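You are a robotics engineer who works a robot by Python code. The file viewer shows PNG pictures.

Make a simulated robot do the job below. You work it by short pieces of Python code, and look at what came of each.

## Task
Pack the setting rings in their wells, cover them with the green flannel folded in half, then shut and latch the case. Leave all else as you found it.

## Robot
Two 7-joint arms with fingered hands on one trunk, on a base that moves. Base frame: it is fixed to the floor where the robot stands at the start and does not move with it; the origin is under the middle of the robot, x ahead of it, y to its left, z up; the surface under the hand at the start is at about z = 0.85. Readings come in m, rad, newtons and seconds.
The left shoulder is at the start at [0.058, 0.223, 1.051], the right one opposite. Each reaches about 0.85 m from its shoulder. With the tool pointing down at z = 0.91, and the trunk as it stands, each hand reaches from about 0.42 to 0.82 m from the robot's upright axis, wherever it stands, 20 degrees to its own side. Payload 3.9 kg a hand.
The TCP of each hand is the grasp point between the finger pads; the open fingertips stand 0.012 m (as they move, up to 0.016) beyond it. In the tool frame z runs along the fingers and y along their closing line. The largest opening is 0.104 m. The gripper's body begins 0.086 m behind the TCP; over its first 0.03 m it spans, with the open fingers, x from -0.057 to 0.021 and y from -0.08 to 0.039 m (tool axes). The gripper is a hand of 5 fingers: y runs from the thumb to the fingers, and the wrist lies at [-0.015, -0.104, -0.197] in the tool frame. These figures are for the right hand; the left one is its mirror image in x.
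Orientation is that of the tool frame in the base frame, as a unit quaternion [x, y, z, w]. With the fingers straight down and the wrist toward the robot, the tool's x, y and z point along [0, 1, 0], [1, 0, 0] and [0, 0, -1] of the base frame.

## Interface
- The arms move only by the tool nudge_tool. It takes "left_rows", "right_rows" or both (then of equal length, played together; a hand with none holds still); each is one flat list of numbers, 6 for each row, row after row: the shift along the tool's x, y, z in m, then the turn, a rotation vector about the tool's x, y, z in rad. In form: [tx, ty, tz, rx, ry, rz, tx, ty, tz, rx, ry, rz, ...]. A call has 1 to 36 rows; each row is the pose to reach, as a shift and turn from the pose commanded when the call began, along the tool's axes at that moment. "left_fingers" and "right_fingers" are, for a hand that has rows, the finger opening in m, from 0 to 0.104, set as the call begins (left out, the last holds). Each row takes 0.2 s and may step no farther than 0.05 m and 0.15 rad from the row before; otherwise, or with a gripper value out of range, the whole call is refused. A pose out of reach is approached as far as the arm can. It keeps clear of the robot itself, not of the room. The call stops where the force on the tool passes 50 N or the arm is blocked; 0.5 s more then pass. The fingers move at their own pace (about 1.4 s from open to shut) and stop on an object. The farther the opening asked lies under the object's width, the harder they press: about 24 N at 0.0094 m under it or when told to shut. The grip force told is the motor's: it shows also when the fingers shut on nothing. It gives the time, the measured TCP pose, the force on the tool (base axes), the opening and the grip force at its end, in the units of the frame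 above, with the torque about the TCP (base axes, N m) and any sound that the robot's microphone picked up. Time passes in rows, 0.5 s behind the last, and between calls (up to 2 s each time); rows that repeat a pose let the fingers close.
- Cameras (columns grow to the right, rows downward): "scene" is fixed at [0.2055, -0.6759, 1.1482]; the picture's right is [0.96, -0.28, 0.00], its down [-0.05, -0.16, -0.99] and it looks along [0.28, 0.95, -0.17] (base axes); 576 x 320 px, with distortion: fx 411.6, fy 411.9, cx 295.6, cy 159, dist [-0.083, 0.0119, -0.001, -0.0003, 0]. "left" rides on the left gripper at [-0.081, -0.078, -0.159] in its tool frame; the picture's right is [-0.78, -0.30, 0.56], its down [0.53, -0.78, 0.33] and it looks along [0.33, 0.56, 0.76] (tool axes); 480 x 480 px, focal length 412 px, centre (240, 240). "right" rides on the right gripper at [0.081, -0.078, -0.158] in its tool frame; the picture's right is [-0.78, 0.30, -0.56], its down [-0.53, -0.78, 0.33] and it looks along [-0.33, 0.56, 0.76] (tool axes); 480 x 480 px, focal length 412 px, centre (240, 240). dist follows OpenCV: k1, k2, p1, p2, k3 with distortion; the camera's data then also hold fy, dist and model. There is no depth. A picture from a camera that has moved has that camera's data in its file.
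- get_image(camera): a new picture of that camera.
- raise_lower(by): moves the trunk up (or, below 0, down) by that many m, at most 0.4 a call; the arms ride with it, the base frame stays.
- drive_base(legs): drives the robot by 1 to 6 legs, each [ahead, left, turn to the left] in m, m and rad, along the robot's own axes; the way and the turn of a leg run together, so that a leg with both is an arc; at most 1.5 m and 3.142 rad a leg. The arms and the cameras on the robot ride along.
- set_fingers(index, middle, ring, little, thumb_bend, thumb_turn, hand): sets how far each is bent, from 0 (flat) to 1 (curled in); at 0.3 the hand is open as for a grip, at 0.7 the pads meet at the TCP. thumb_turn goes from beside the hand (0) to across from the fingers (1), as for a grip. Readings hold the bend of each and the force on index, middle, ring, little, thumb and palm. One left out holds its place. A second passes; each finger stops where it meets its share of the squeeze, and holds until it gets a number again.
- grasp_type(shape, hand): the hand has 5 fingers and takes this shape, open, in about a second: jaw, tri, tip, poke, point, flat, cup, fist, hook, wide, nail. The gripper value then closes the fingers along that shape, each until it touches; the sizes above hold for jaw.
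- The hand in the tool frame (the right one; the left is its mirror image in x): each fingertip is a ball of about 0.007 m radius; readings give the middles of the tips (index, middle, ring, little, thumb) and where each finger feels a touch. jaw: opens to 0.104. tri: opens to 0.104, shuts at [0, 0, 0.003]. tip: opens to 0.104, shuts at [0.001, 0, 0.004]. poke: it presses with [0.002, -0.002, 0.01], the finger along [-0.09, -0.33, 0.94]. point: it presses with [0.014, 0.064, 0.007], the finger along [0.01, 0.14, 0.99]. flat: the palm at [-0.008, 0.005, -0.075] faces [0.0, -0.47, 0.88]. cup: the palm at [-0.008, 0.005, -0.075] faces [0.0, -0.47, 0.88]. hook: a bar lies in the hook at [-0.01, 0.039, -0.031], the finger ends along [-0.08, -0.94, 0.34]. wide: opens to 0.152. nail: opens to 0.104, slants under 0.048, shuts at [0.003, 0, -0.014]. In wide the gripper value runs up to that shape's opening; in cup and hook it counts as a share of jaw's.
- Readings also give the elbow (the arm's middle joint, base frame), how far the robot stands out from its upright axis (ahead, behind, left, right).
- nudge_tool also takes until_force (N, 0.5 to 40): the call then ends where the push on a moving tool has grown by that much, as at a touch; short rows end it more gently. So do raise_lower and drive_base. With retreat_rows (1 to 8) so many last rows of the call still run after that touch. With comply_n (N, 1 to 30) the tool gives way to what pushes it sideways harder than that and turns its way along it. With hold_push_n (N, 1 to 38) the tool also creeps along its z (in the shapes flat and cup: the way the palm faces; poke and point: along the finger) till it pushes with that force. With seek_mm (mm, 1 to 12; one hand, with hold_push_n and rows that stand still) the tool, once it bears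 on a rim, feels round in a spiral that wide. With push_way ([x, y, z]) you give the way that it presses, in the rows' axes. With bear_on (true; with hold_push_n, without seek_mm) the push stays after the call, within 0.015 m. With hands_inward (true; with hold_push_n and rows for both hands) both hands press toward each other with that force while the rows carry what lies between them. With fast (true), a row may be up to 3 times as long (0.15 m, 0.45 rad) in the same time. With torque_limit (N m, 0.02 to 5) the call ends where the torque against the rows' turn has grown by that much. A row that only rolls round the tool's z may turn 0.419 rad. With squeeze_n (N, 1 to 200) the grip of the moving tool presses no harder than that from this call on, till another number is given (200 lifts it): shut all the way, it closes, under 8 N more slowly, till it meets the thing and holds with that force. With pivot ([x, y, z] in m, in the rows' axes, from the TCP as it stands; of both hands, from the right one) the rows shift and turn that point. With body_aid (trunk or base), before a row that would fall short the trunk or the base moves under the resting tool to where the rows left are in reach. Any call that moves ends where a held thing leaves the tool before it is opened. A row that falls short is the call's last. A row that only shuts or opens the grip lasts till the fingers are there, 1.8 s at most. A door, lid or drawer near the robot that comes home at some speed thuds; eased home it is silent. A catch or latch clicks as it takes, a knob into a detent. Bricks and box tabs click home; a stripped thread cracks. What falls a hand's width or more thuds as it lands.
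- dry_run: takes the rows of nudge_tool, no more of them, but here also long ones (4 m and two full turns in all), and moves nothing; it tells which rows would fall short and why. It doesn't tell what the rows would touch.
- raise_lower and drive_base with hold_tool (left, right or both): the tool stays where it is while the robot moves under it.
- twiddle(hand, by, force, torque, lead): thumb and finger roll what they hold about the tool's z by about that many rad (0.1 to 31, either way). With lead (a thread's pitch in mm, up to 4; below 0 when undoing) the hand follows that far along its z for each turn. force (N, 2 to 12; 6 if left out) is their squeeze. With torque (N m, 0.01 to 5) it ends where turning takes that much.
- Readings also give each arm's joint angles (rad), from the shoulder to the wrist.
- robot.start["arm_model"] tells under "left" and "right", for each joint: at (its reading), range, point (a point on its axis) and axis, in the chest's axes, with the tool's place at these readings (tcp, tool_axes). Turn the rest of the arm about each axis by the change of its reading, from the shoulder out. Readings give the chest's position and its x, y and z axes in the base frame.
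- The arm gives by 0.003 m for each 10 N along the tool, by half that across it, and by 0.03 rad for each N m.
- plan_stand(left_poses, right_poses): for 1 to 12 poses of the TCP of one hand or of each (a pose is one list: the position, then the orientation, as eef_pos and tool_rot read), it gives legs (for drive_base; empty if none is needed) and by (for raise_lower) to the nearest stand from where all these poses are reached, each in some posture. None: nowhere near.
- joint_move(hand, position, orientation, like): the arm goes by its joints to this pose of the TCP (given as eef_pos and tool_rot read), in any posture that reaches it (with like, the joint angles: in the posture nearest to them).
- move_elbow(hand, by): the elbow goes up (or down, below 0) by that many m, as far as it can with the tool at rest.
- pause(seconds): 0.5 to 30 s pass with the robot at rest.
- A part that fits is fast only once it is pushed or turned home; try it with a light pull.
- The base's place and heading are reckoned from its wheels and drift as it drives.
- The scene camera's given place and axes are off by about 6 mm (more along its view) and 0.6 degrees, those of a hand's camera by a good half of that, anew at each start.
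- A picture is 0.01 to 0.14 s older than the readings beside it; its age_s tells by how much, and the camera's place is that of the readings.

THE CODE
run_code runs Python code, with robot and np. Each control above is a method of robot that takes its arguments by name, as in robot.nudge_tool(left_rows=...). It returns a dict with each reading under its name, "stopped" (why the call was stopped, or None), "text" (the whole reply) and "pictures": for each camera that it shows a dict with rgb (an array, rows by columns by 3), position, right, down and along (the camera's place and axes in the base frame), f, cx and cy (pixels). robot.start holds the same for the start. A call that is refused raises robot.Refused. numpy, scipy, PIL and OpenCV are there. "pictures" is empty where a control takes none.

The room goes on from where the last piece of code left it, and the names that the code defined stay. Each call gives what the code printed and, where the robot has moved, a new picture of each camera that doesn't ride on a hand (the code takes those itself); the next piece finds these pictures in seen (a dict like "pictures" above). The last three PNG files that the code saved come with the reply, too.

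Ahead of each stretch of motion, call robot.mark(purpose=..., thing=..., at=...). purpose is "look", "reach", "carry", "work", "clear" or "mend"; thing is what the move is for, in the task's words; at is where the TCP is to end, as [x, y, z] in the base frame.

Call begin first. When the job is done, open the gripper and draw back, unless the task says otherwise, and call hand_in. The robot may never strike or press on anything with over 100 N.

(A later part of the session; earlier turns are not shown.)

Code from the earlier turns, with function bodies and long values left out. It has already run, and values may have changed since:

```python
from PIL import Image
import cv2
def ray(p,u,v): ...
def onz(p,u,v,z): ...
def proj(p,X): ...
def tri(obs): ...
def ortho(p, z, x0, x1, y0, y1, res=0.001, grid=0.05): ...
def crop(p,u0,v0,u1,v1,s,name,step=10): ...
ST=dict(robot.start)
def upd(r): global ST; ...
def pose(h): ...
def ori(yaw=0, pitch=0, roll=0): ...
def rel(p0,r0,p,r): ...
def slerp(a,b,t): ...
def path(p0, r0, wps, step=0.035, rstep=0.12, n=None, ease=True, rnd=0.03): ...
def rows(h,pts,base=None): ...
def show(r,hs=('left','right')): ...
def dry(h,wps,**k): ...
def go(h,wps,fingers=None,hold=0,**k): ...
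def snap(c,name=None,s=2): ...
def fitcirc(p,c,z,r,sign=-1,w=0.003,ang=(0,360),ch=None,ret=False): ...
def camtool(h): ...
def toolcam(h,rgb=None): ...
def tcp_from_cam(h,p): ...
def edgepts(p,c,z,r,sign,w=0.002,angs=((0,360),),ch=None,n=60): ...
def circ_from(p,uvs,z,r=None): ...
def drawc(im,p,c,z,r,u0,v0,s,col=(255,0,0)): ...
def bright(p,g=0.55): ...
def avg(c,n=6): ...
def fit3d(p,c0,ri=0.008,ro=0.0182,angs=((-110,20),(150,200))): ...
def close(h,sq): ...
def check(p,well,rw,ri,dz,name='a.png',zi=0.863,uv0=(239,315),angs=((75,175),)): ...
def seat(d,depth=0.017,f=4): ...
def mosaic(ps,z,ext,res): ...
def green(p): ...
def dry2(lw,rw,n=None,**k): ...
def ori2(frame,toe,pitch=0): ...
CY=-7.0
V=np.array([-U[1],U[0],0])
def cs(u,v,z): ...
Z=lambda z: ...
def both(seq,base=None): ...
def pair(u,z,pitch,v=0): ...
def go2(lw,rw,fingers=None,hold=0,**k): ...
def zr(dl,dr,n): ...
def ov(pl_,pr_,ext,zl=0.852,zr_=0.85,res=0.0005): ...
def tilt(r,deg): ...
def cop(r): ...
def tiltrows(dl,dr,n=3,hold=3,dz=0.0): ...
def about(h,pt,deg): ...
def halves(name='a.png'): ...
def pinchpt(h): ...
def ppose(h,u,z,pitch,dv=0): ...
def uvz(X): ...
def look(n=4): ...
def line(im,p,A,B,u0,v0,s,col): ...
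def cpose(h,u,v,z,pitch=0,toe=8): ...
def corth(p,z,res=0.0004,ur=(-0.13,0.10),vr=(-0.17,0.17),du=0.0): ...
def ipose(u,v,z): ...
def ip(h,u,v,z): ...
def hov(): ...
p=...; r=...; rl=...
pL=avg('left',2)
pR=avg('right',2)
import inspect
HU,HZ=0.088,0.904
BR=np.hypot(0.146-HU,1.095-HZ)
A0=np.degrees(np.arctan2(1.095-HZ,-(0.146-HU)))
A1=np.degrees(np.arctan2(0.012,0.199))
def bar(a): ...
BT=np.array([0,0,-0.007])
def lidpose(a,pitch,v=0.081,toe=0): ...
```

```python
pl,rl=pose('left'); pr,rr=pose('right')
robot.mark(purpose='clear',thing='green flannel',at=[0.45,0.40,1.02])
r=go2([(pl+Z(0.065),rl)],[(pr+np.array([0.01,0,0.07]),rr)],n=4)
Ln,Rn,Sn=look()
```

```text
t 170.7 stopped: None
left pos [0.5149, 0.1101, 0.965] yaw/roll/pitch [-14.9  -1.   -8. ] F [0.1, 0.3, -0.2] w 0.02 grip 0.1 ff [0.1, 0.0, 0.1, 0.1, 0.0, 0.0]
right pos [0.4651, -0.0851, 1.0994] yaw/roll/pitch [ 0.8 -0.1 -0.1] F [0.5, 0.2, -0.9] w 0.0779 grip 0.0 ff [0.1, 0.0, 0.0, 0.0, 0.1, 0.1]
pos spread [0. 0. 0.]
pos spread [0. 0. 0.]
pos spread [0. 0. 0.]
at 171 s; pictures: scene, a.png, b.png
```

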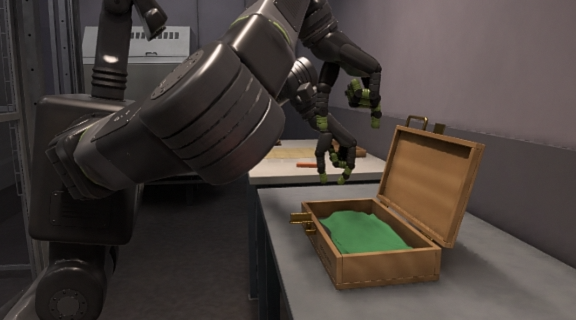

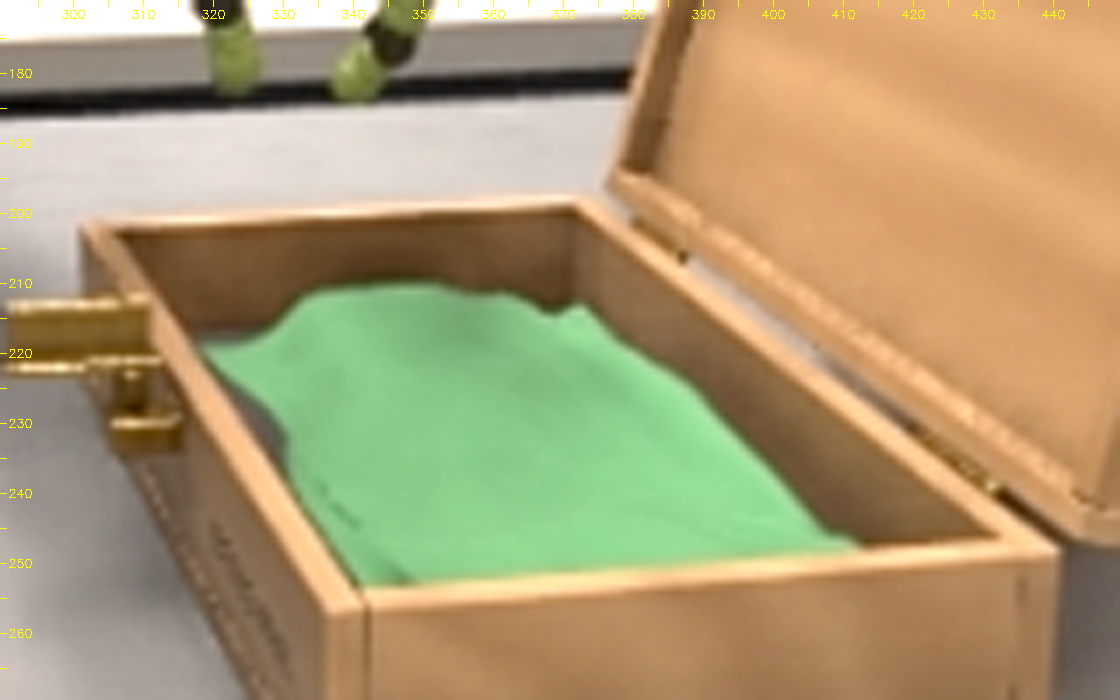

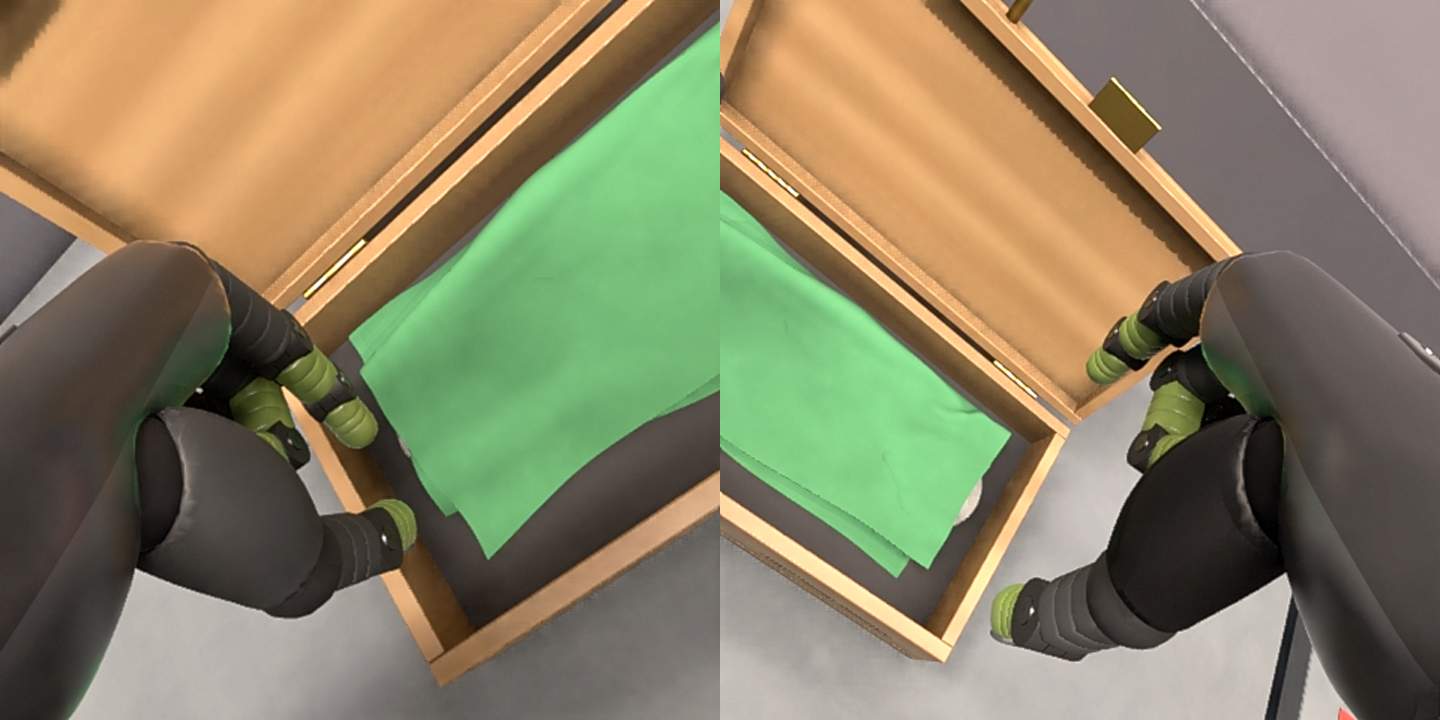

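```python
hov=(cs(0.146,0.081,1.133),ori2(CY,0,0))
lw=[(np.array([0.49,0.22,1.0]),None),(np.array([0.45,0.42,1.02]),ori(5,0))]
rw=[(np.array([0.54,-0.06,1.145]),ori2(-3,0,0)),hov]
a=path(*pose('left'),lw,n=11); b=path(*pose('right'),rw,n=11)
t=robot.dry_run(left_rows=rows('left',a),right_rows=rows('right',b))['text']; print(t)
if 'fall short' not in t:
    robot.mark(purpose='reach',thing='case lid handle',at=[float(x) for x in hov[0]])
    r=go2(lw,rw,n=11,left_fingers=0.08,right_fingers=0.026)
    Ln,Rn,Sn=look()
    print(uvz(pose('right')[0]), r['right_fingertips'])
    crop(bright(Sn,0.8),370,80,470,160,10,'a.png',step=5)
```

```text
every row is in reach
left fingertips at the last pose, as now bent (base frame): [[0.466, 0.42, 1.014], [0.444, 0.426, 1.065], [0.44, 0.443, 1.073], [0.438, 0.454, 1.08], [0.431, 0.417, 1.015]]
right fingertips at the last pose, as now bent (base frame): [[0.723, 0.051, 1.127], [0.673, 0.048, 1.178], [0.668, 0.033, 1.186], [0.666, 0.022, 1.193], [0.633, 0.062, 1.128]]
t 174.3 stopped: None
left pos [0.4494, 0.4175, 1.0191] yaw/roll/pitch [ 5.2 -0.2  0.1] F [0.6, -0.1, 0.0] w 0.0799 grip 0.1 ff [0.0, 0.0, 0.0, 0.0, 0.0, 0.0]
right pos [0.6767, 0.0573, 1.1353] yaw/roll/pitch [-6.8  0.  -0. ] F [-0.3, -0.1, -0.4] w 0.0262 grip 0.1 ff [0.1, 0.1, 0.0, 0.0, 0.1, 0.0]
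pos spread [0. 0. 0.]
pos spread [0. 0. 0.]
pos spread [0. 0. 0.]
[0.1437 0.0824 1.1353] [[0.0012, 0.0203, 0.0041], [-0.0088, -0.0038, -0.0471], [-0.0252, -0.0071, -0.0548], [-0.0371, -0.008, -0.0622], [0.0, -0.0213, 0.0033]]
at 174 s; pictures: scene, b.png, a.png
```

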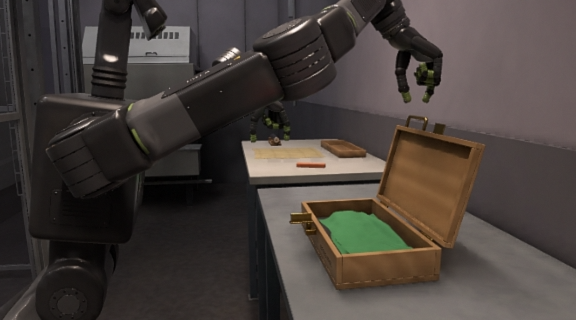

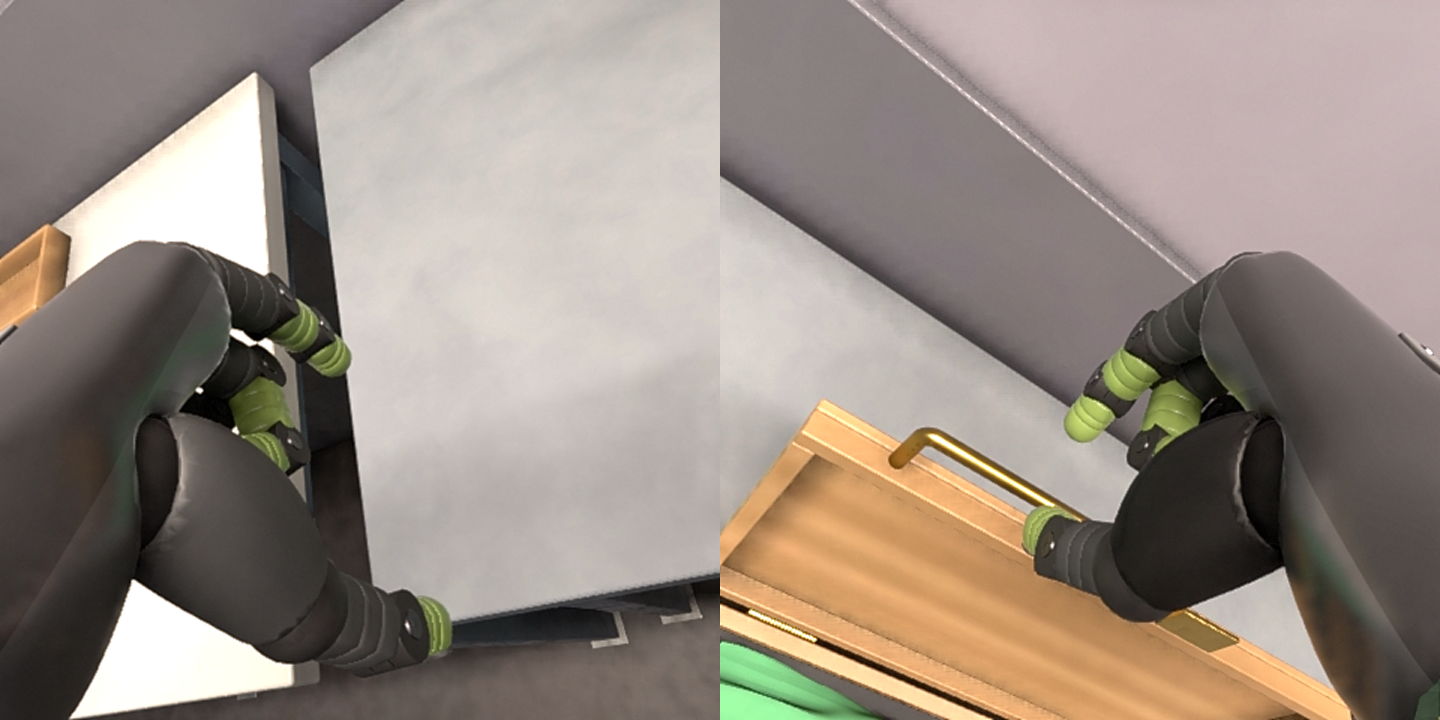

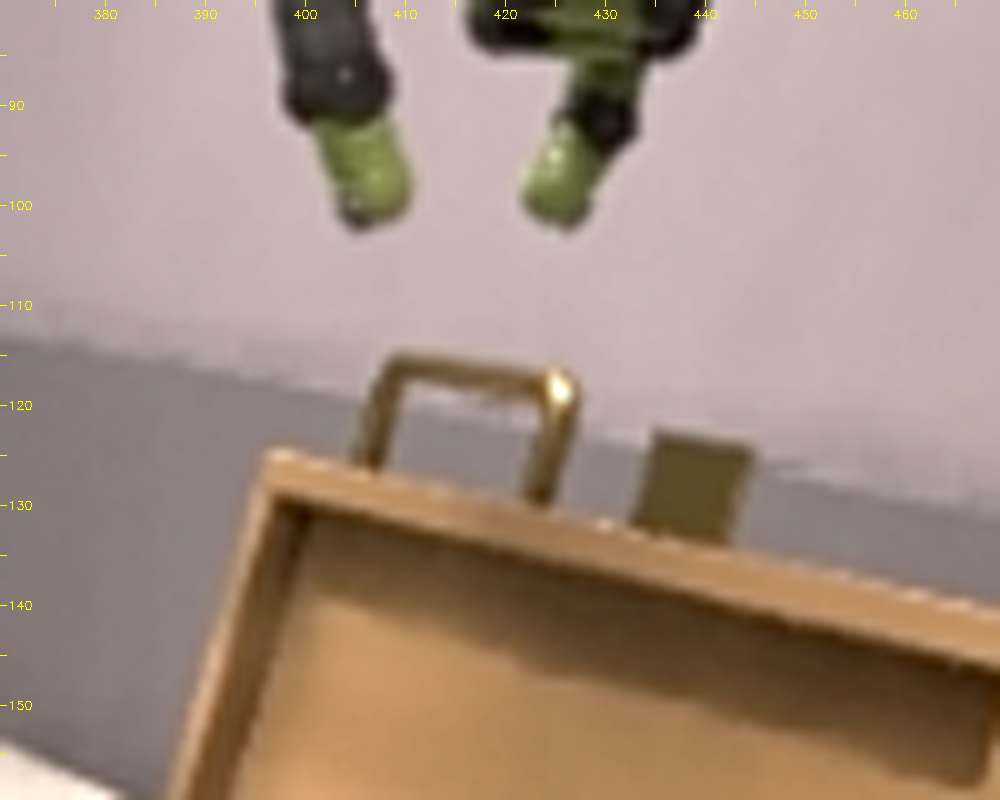

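```python
p,R_=pose('right')
tips=[p+R_.apply(ST['right_fingertips'][i]) for i in (0,4)]
print('tips scene',proj(Sn,np.array(tips)),'tips right',proj(Rn,np.array(tips))*1.5+[720,0])
B=np.array([cs(0.146,v,1.095) for v in (0.119,0.081,0.043)])
print('bar scene',proj(Sn,B),'bar right',proj(Rn,B)*1.5+[720,0])
# triangulate the left corner of the bar, and index tip for bias
X=tri([(Sn,408.8,115.8),(Rn,(927-720)/1.5,436/1.5)]); print(X)
Xi=tri([(Sn,424.8,98.8),(Rn,(1083-720)/1.5,425/1.5)]); print(Xi, tips[0])
Xb=X[0] if isinstance(X,tuple) else X; Xj=Xi[0] if isinstance(Xi,tuple) else Xi
print('corner',uvz(Xb),'bias-corrected',uvz(Xb-(Xj-tips[0])))
for toe in (0,):
  for pe in (8,12,16):
    seq=[lidpose(a,pe*(A0-a)/(A0-A1),toe=toe) for a in np.linspace(A0,A1,14)]
    print(toe,pe,robot.dry_run(right_rows=rows('right',seq))['text'][:600])
print(ST['right_joint angles'],ST['right_elbow'],ST['chest position'])
```

```text
tips scene [[425.3424  99.1586]
 [406.6862  98.718 ]] tips right [[1084.3895  417.7991]
 [1047.3697  536.7121]]
bar scene [[409.0433 115.9038]
 [417.0146 117.063 ]
 [425.7009 118.3302]] bar right [[ 928.8564  436.5243]
 [1018.9603  488.8913]
 [1099.4079  535.6463]]
(array([0.6833, 0.094 , 1.0952]), [0.0, 0.0])
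(array([0.6948, 0.0557, 1.1316]), [0.0007, 0.0007]) [0.697  0.0561 1.1312]
corner [0.1458 0.1197 1.0952] bias-corrected [0.1479 0.1203 1.0948]
0 8 every row is in reach
right fingertips at the last pose, as now bent (base frame): [[0.446, 0.085, 0.904], [0.414, 0.079, 0.951], [0.408, 0.063, 0.959], [0.405, 0.052, 0.966], [0.405, 0.089, 0.9]]
0 12 every row is in reach
right fingertips at the last pose, as now bent (base frame): [[0.447, 0.085, 0.906], [0.412, 0.079, 0.951], [0.405, 0.064, 0.958], [0.401, 0.052, 0.965], [0.406, 0.089, 0.898]]
0 16 every row is in reach
right fingertips at the last pose, as now bent (base frame): [[0.447, 0.085, 0.907], [0.409, 0.079, 0.95], [0.402, 0.064, 0.957], [0.398, 0.053, 0.963], [0.407, 0.089, 0.897]]
[2.166, 0.305, -1.408, 1.0, -1.845, 1.592, -2.367] [0.3614, -0.1219, 1.194] [0.0396, 0.183, 1.0625]
at 174 s; pictures: scene
```

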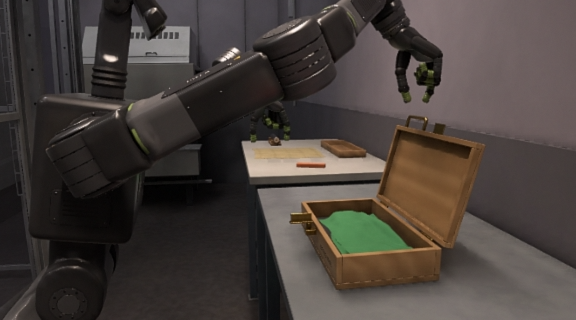

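```python
g=(cs(0.1468,0.081,1.0868),ori2(CY,0,0))
robot.mark(purpose='reach',thing='case lid handle',at=[float(x) for x in g[0]])
r=go('right',[g],n=4)
print(uvz(pose('right')[0]))
if r['stopped'] is None and np.linalg.norm(r['right_wrist_force'])<3:
    r=close('right',10)
    print(uvz(pose('right')[0]))
Ln,Rn,Sn=look()
crop(bright(Sn,0.8),370,80,470,160,10,'a.png',step=5)
```

```text
t 175.5 stopped: None
right pos [0.6814, 0.0543, 1.0845] yaw/roll/pitch [-6.8  0.  -0. ] F [-0.7, 0.7, 0.6] w 0.0262 grip 0.0 ff [0.0, 0.1, 0.0, 0.1, 0.0, 0.0]
[0.1488 0.08   1.0845]
t 177.3 stopped: None
right pos [0.6812, 0.0545, 1.084] yaw/roll/pitch [-6.8 -0.  -0.2] F [-0.7, 0.5, -0.6] w 0.0 grip 7.8 ff [0.0, 0.0, 0.1, 0.1, 0.0, 0.0]
[[0.003, 0.0022, 0.0032], [-0.0093, -0.0042, -0.0493], [-0.0248, -0.007, -0.0582], [-0.036, -0.0082, -0.0647], [0.0004, -0.008, 0.0035]]
[0.1485 0.0802 1.084 ]
pos spread [0. 0. 0.]
pos spread [0. 0. 0.]
pos spread [0. 0. 0.]
at 177 s; pictures: scene, b.png, a.png
```

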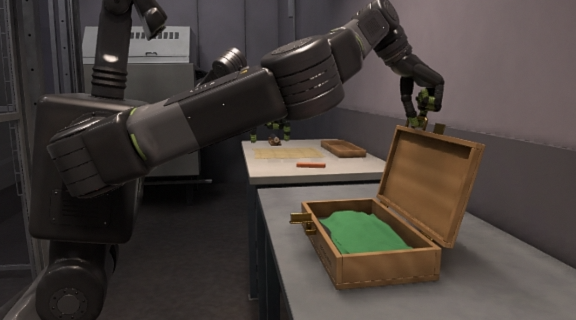

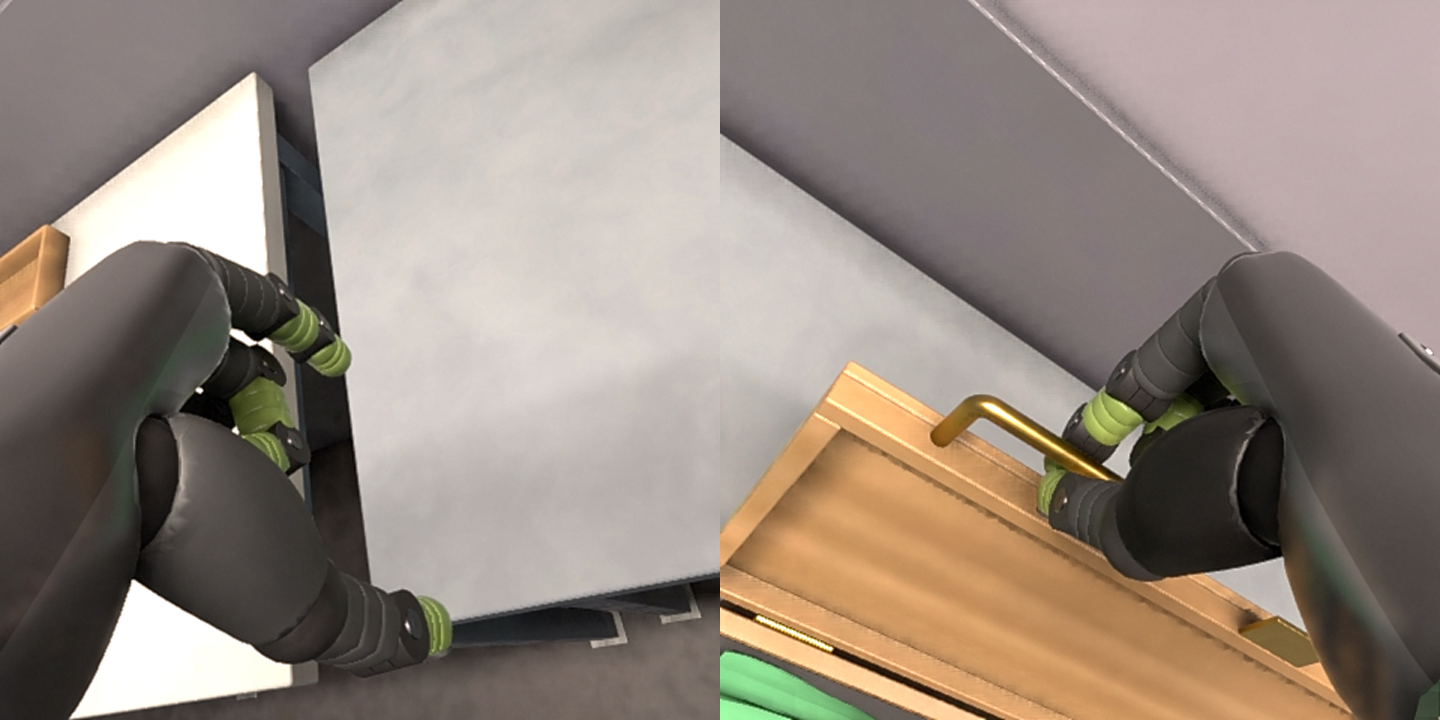

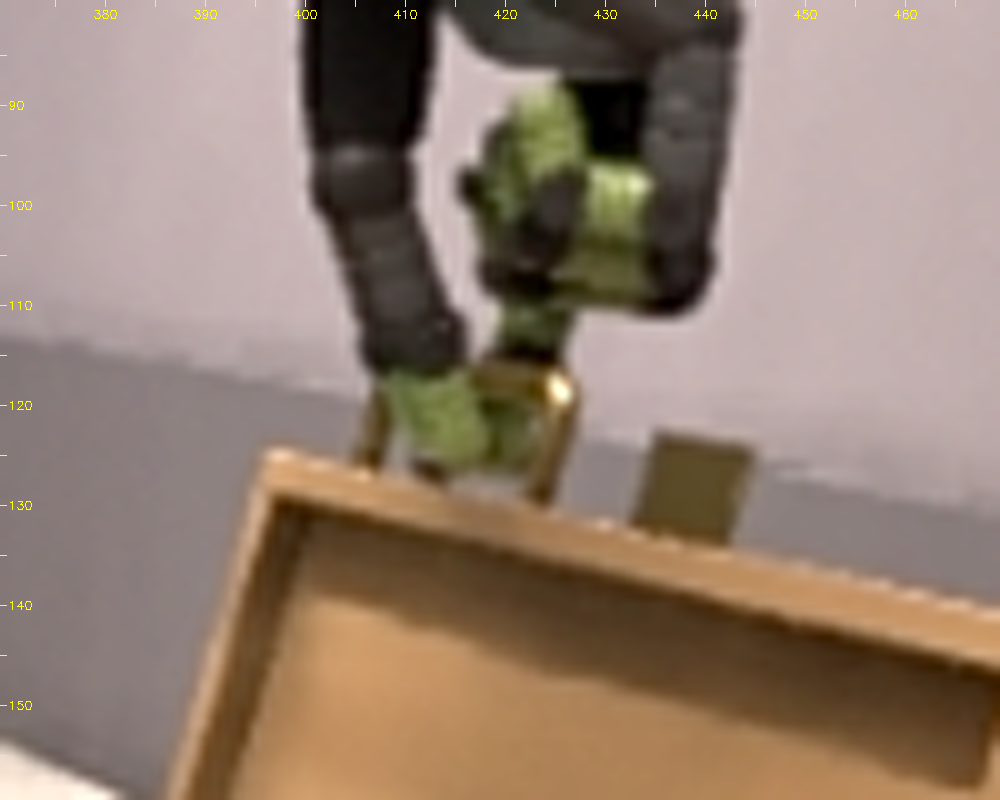

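```python
BT=np.array([0,-0.002,-0.0095]); PE=12
def arc(a_from,a_to,n):
    t=np.arange(1,n+1)/n; t=0.5*t+0.5*(3*t*t-2*t**3)
    return [lidpose(a,PE*(A0-a)/(A0-A1)) for a in a_from+(a_to-a_from)*t]
robot.mark(purpose='work',thing='case lid',at=[float(x) for x in lidpose(A1,PE)[0]])
seq=arc(A0,55,10)
r=upd(robot.nudge_tool(right_rows=rows('right',seq))); show(r,('right',))
print(uvz(pose('right')[0]),uvz(seq[-1][0]),r['right_fingertips'])
Ln,Rn,Sn=look()
crop(bright(Sn,0.8),280,70,490,300,5,'a.png',step=10)
```

```text
t 179.8 stopped: None
right pos [0.5103, 0.0777, 1.0558] yaw/roll/pitch [-7.4  0.1  6. ] F [4.0, -0.8, -5.6] w 0.0 grip 9.7 ff [14.2, 0.0, 0.0, 0.1, 13.1, 0.0]
right_touch [[0.0028, 0.0002, -0.0035], None, None, None, [-0.0002, -0.0055, -0.003]]
[-0.0239  0.0824  1.0558] [-0.0235  0.081   1.0583] [[0.0017, 0.0022, 0.0038], [-0.0085, -0.0035, -0.0589], [-0.0246, -0.005, -0.0642], [-0.0364, -0.0052, -0.0705], [0.0004, -0.008, 0.0035]]
pos spread [0. 0. 0.]
pos spread [0. 0. 0.]
pos spread [0. 0. 0.]
at 180 s; pictures: scene, b.png, a.png
```

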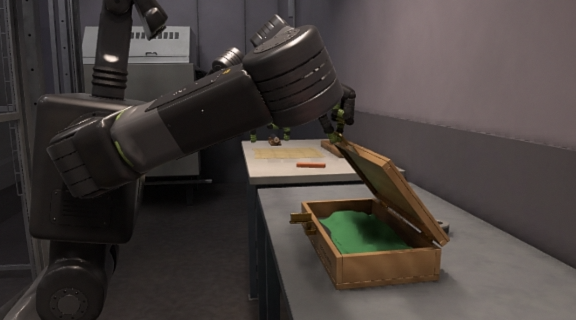

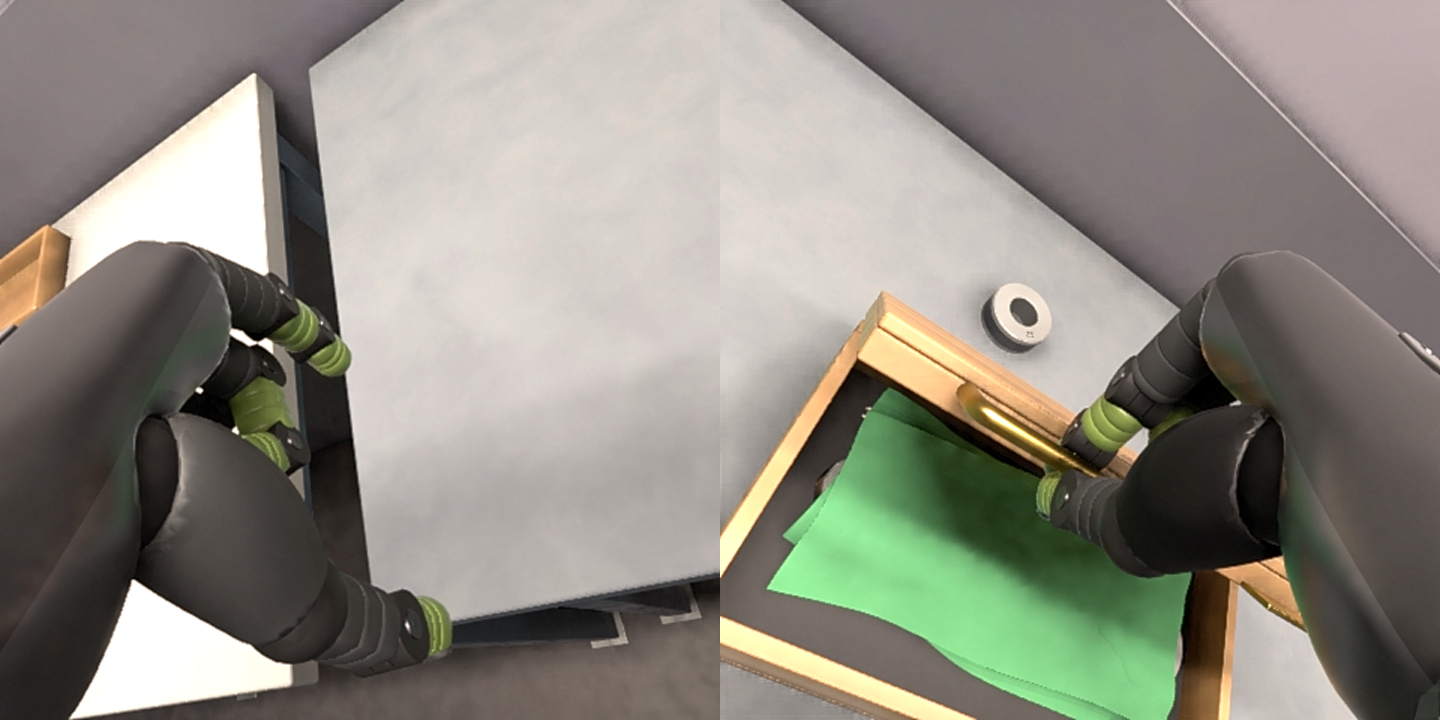

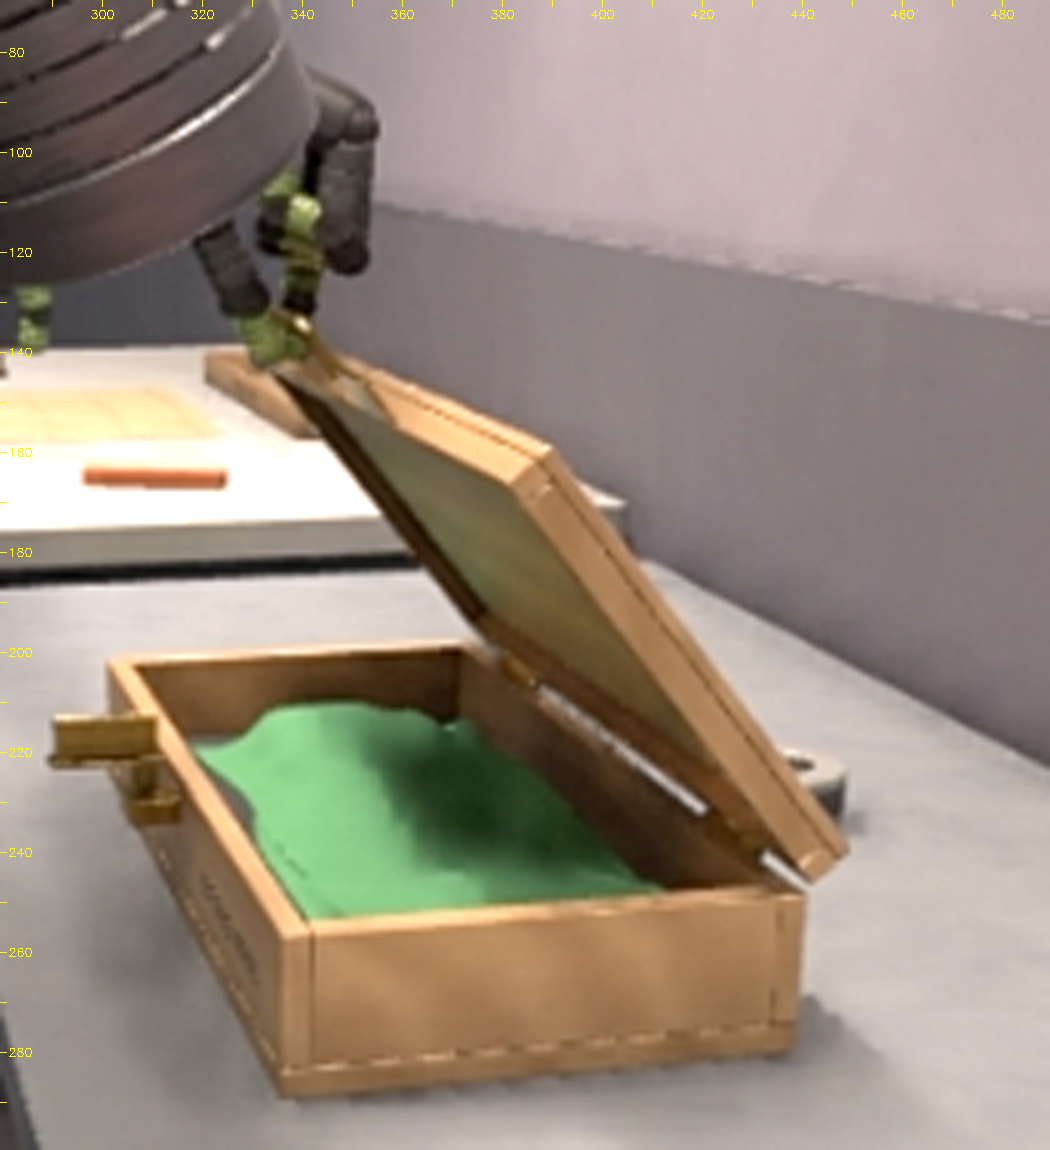

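```python
import linecache
fn=inspect.getsourcefile(arc) or arc.__code__.co_filename
print(fn)
ks=[k for k in linecache.cache if k.startswith(fn[:5])]
print(len(ks),ks[:5],ks[-3:])
Rn=avg('right',4); Sn=avg('scene',6); PR25=Rn; PS25=Sn
crop(Rn,160,175,240,245,12,'a.png',step=5)
crop(bright(Sn,0.8),420,205,465,250,18,'b.png',step=5)
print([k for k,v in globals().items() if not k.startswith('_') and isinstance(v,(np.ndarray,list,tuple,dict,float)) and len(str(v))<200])
```

```text
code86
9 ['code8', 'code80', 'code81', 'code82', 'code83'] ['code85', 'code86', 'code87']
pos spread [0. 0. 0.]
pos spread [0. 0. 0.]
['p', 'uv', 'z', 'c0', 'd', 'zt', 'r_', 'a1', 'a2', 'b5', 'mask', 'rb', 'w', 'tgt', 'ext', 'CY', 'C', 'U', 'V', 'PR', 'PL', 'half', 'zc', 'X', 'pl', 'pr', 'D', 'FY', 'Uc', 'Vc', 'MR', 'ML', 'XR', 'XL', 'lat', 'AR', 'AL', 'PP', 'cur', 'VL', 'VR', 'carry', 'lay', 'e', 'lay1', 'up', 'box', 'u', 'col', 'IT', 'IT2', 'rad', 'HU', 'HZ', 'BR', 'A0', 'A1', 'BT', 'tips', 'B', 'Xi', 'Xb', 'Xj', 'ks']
at 180 s; pictures: a.png, b.png
```

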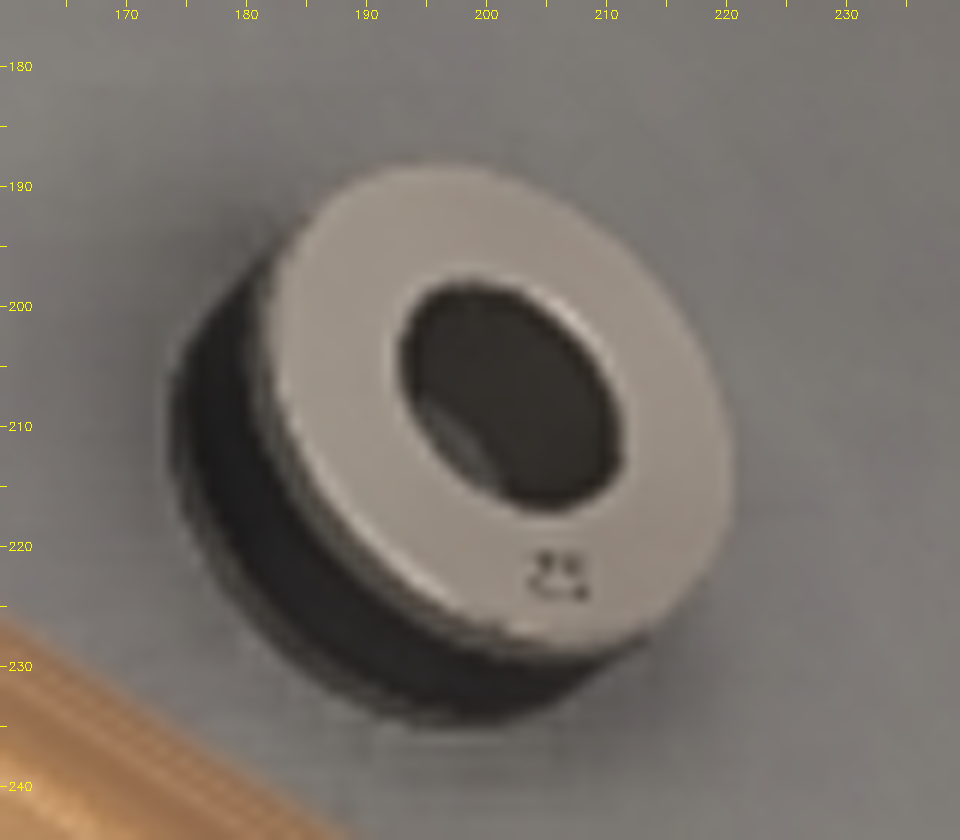

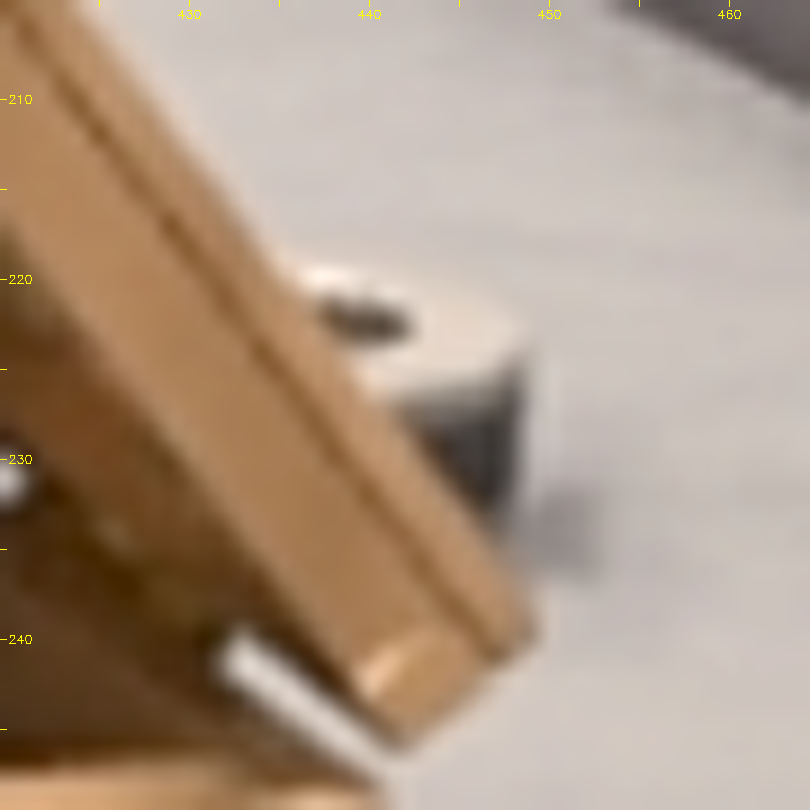

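```python
X=tri([(Sn,438.0,222.3),(Rn,202.0,207.6)]); print(X,uvz(X[0]))
for z in (0.867,0.871,0.875): 
    q=onz(Rn,202.0,207.6,z); print(z,q,uvz(q), uvz(onz(Sn,438.0,222.3,z)))
q=onz(Rn,202.0,207.6,0.872)
pts=np.array([onz(Rn,u,v,0.872) for u,v in [(196,188),(220.7,212),(207,228.5),(182,201),(186,192),(210,194.5),(190,219)]]); print(np.linalg.norm(pts-q,axis=1))
for k in ['PR','PL','half','zc','D','FY','Uc','Vc','MR','ML','XR','XL','lat','AR','AL','PP','cur','VL','VR','carry','lay','lay1','up','tgt','c0','zt','rb','IT','IT2','rad']:
    print(k,globals()[k])
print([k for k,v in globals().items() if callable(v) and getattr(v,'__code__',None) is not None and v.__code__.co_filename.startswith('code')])
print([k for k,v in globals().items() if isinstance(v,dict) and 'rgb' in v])
import os; print(os.getcwd(),sorted(os.listdir('.'))[:80])
```

```text
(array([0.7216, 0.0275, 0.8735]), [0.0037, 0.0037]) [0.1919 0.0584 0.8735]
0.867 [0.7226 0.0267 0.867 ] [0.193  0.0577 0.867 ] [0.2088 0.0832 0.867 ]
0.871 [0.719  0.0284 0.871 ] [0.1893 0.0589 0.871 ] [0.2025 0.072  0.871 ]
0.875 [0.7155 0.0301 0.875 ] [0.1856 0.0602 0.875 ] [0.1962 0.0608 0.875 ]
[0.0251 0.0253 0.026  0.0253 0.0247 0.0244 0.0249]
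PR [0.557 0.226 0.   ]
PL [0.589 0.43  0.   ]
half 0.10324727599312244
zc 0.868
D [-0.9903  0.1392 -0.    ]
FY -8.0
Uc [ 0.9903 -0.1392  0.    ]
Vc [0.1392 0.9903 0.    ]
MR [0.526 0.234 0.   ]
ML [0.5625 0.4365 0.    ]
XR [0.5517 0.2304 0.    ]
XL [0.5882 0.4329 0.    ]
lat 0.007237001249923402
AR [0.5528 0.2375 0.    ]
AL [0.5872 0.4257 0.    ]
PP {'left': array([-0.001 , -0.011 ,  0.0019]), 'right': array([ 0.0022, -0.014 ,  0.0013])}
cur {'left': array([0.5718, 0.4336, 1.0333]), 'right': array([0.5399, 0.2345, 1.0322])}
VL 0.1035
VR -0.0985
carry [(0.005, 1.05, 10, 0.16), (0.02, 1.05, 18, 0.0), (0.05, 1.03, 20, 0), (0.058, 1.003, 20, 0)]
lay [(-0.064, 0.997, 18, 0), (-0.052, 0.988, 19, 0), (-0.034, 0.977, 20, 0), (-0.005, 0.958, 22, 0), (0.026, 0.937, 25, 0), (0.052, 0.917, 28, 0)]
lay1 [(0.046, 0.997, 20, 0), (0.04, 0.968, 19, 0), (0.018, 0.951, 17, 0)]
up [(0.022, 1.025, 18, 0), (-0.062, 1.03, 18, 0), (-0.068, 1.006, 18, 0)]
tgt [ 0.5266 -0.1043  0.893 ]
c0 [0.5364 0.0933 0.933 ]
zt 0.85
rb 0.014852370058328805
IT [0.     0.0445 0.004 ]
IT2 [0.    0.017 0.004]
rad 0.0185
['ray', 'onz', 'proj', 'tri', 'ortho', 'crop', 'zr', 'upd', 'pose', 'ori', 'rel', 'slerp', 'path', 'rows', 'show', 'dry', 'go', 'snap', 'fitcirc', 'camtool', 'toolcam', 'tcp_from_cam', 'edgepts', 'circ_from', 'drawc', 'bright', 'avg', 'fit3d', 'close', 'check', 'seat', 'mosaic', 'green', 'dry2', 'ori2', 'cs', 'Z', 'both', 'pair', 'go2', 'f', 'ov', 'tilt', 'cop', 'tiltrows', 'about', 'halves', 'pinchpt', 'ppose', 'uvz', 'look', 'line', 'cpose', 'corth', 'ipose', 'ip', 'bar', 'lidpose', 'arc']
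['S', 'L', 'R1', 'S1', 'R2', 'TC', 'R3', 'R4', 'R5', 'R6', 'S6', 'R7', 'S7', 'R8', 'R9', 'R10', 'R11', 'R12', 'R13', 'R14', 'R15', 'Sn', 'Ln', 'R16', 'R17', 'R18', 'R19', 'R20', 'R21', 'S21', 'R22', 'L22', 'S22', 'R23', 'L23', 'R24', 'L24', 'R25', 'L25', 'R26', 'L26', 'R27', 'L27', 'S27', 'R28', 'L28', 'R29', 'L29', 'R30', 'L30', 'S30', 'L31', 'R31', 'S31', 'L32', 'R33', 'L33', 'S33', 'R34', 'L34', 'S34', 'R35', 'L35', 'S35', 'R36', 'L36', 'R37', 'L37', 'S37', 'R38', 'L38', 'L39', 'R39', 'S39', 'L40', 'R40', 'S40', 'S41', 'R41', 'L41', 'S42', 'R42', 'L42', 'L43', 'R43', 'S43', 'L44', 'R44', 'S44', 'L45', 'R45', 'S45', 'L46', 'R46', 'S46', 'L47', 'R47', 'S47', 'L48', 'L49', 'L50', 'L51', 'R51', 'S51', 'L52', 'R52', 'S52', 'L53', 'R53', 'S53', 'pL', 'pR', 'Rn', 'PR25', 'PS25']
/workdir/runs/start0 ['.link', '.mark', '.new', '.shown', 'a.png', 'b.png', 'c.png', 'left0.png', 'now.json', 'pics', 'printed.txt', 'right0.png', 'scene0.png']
at 180 s; pictures: none, as the robot has not moved
```

```python
names=['S21','S27','S30','S33','S35','S37','S39','S40','S41','S42','S43','S44','S45','S46','S47','S51']
ims=[]
for n_ in names:
    im=cv2.resize(bright(globals()[n_],0.8)['rgb'][60:300,220:500],None,fx=1.4,fy=1.4,interpolation=cv2.INTER_CUBIC).copy(); cv2.putText(im,n_,(5,20),0,0.7,(255,255,0),2); ims.append(im)
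Image.fromarray(np.vstack([np.hstack(ims[i:i+4]) for i in range(0,16,4)])).save('a.png')
names=['R%d'%i for i in range(5,21)]
ims=[]
for n_ in names:
    im=cv2.resize(bright(globals()[n_],0.9)['rgb'],None,fx=0.8,fy=0.8).copy(); cv2.putText(im,n_,(5,20),0,0.7,(255,255,0),2); ims.append(im)
Image.fromarray(np.vstack([np.hstack(ims[i:i+4]) for i in range(0,16,4)])).save('b.png')
```

```text
at 180 s; pictures: a.png, b.png
```

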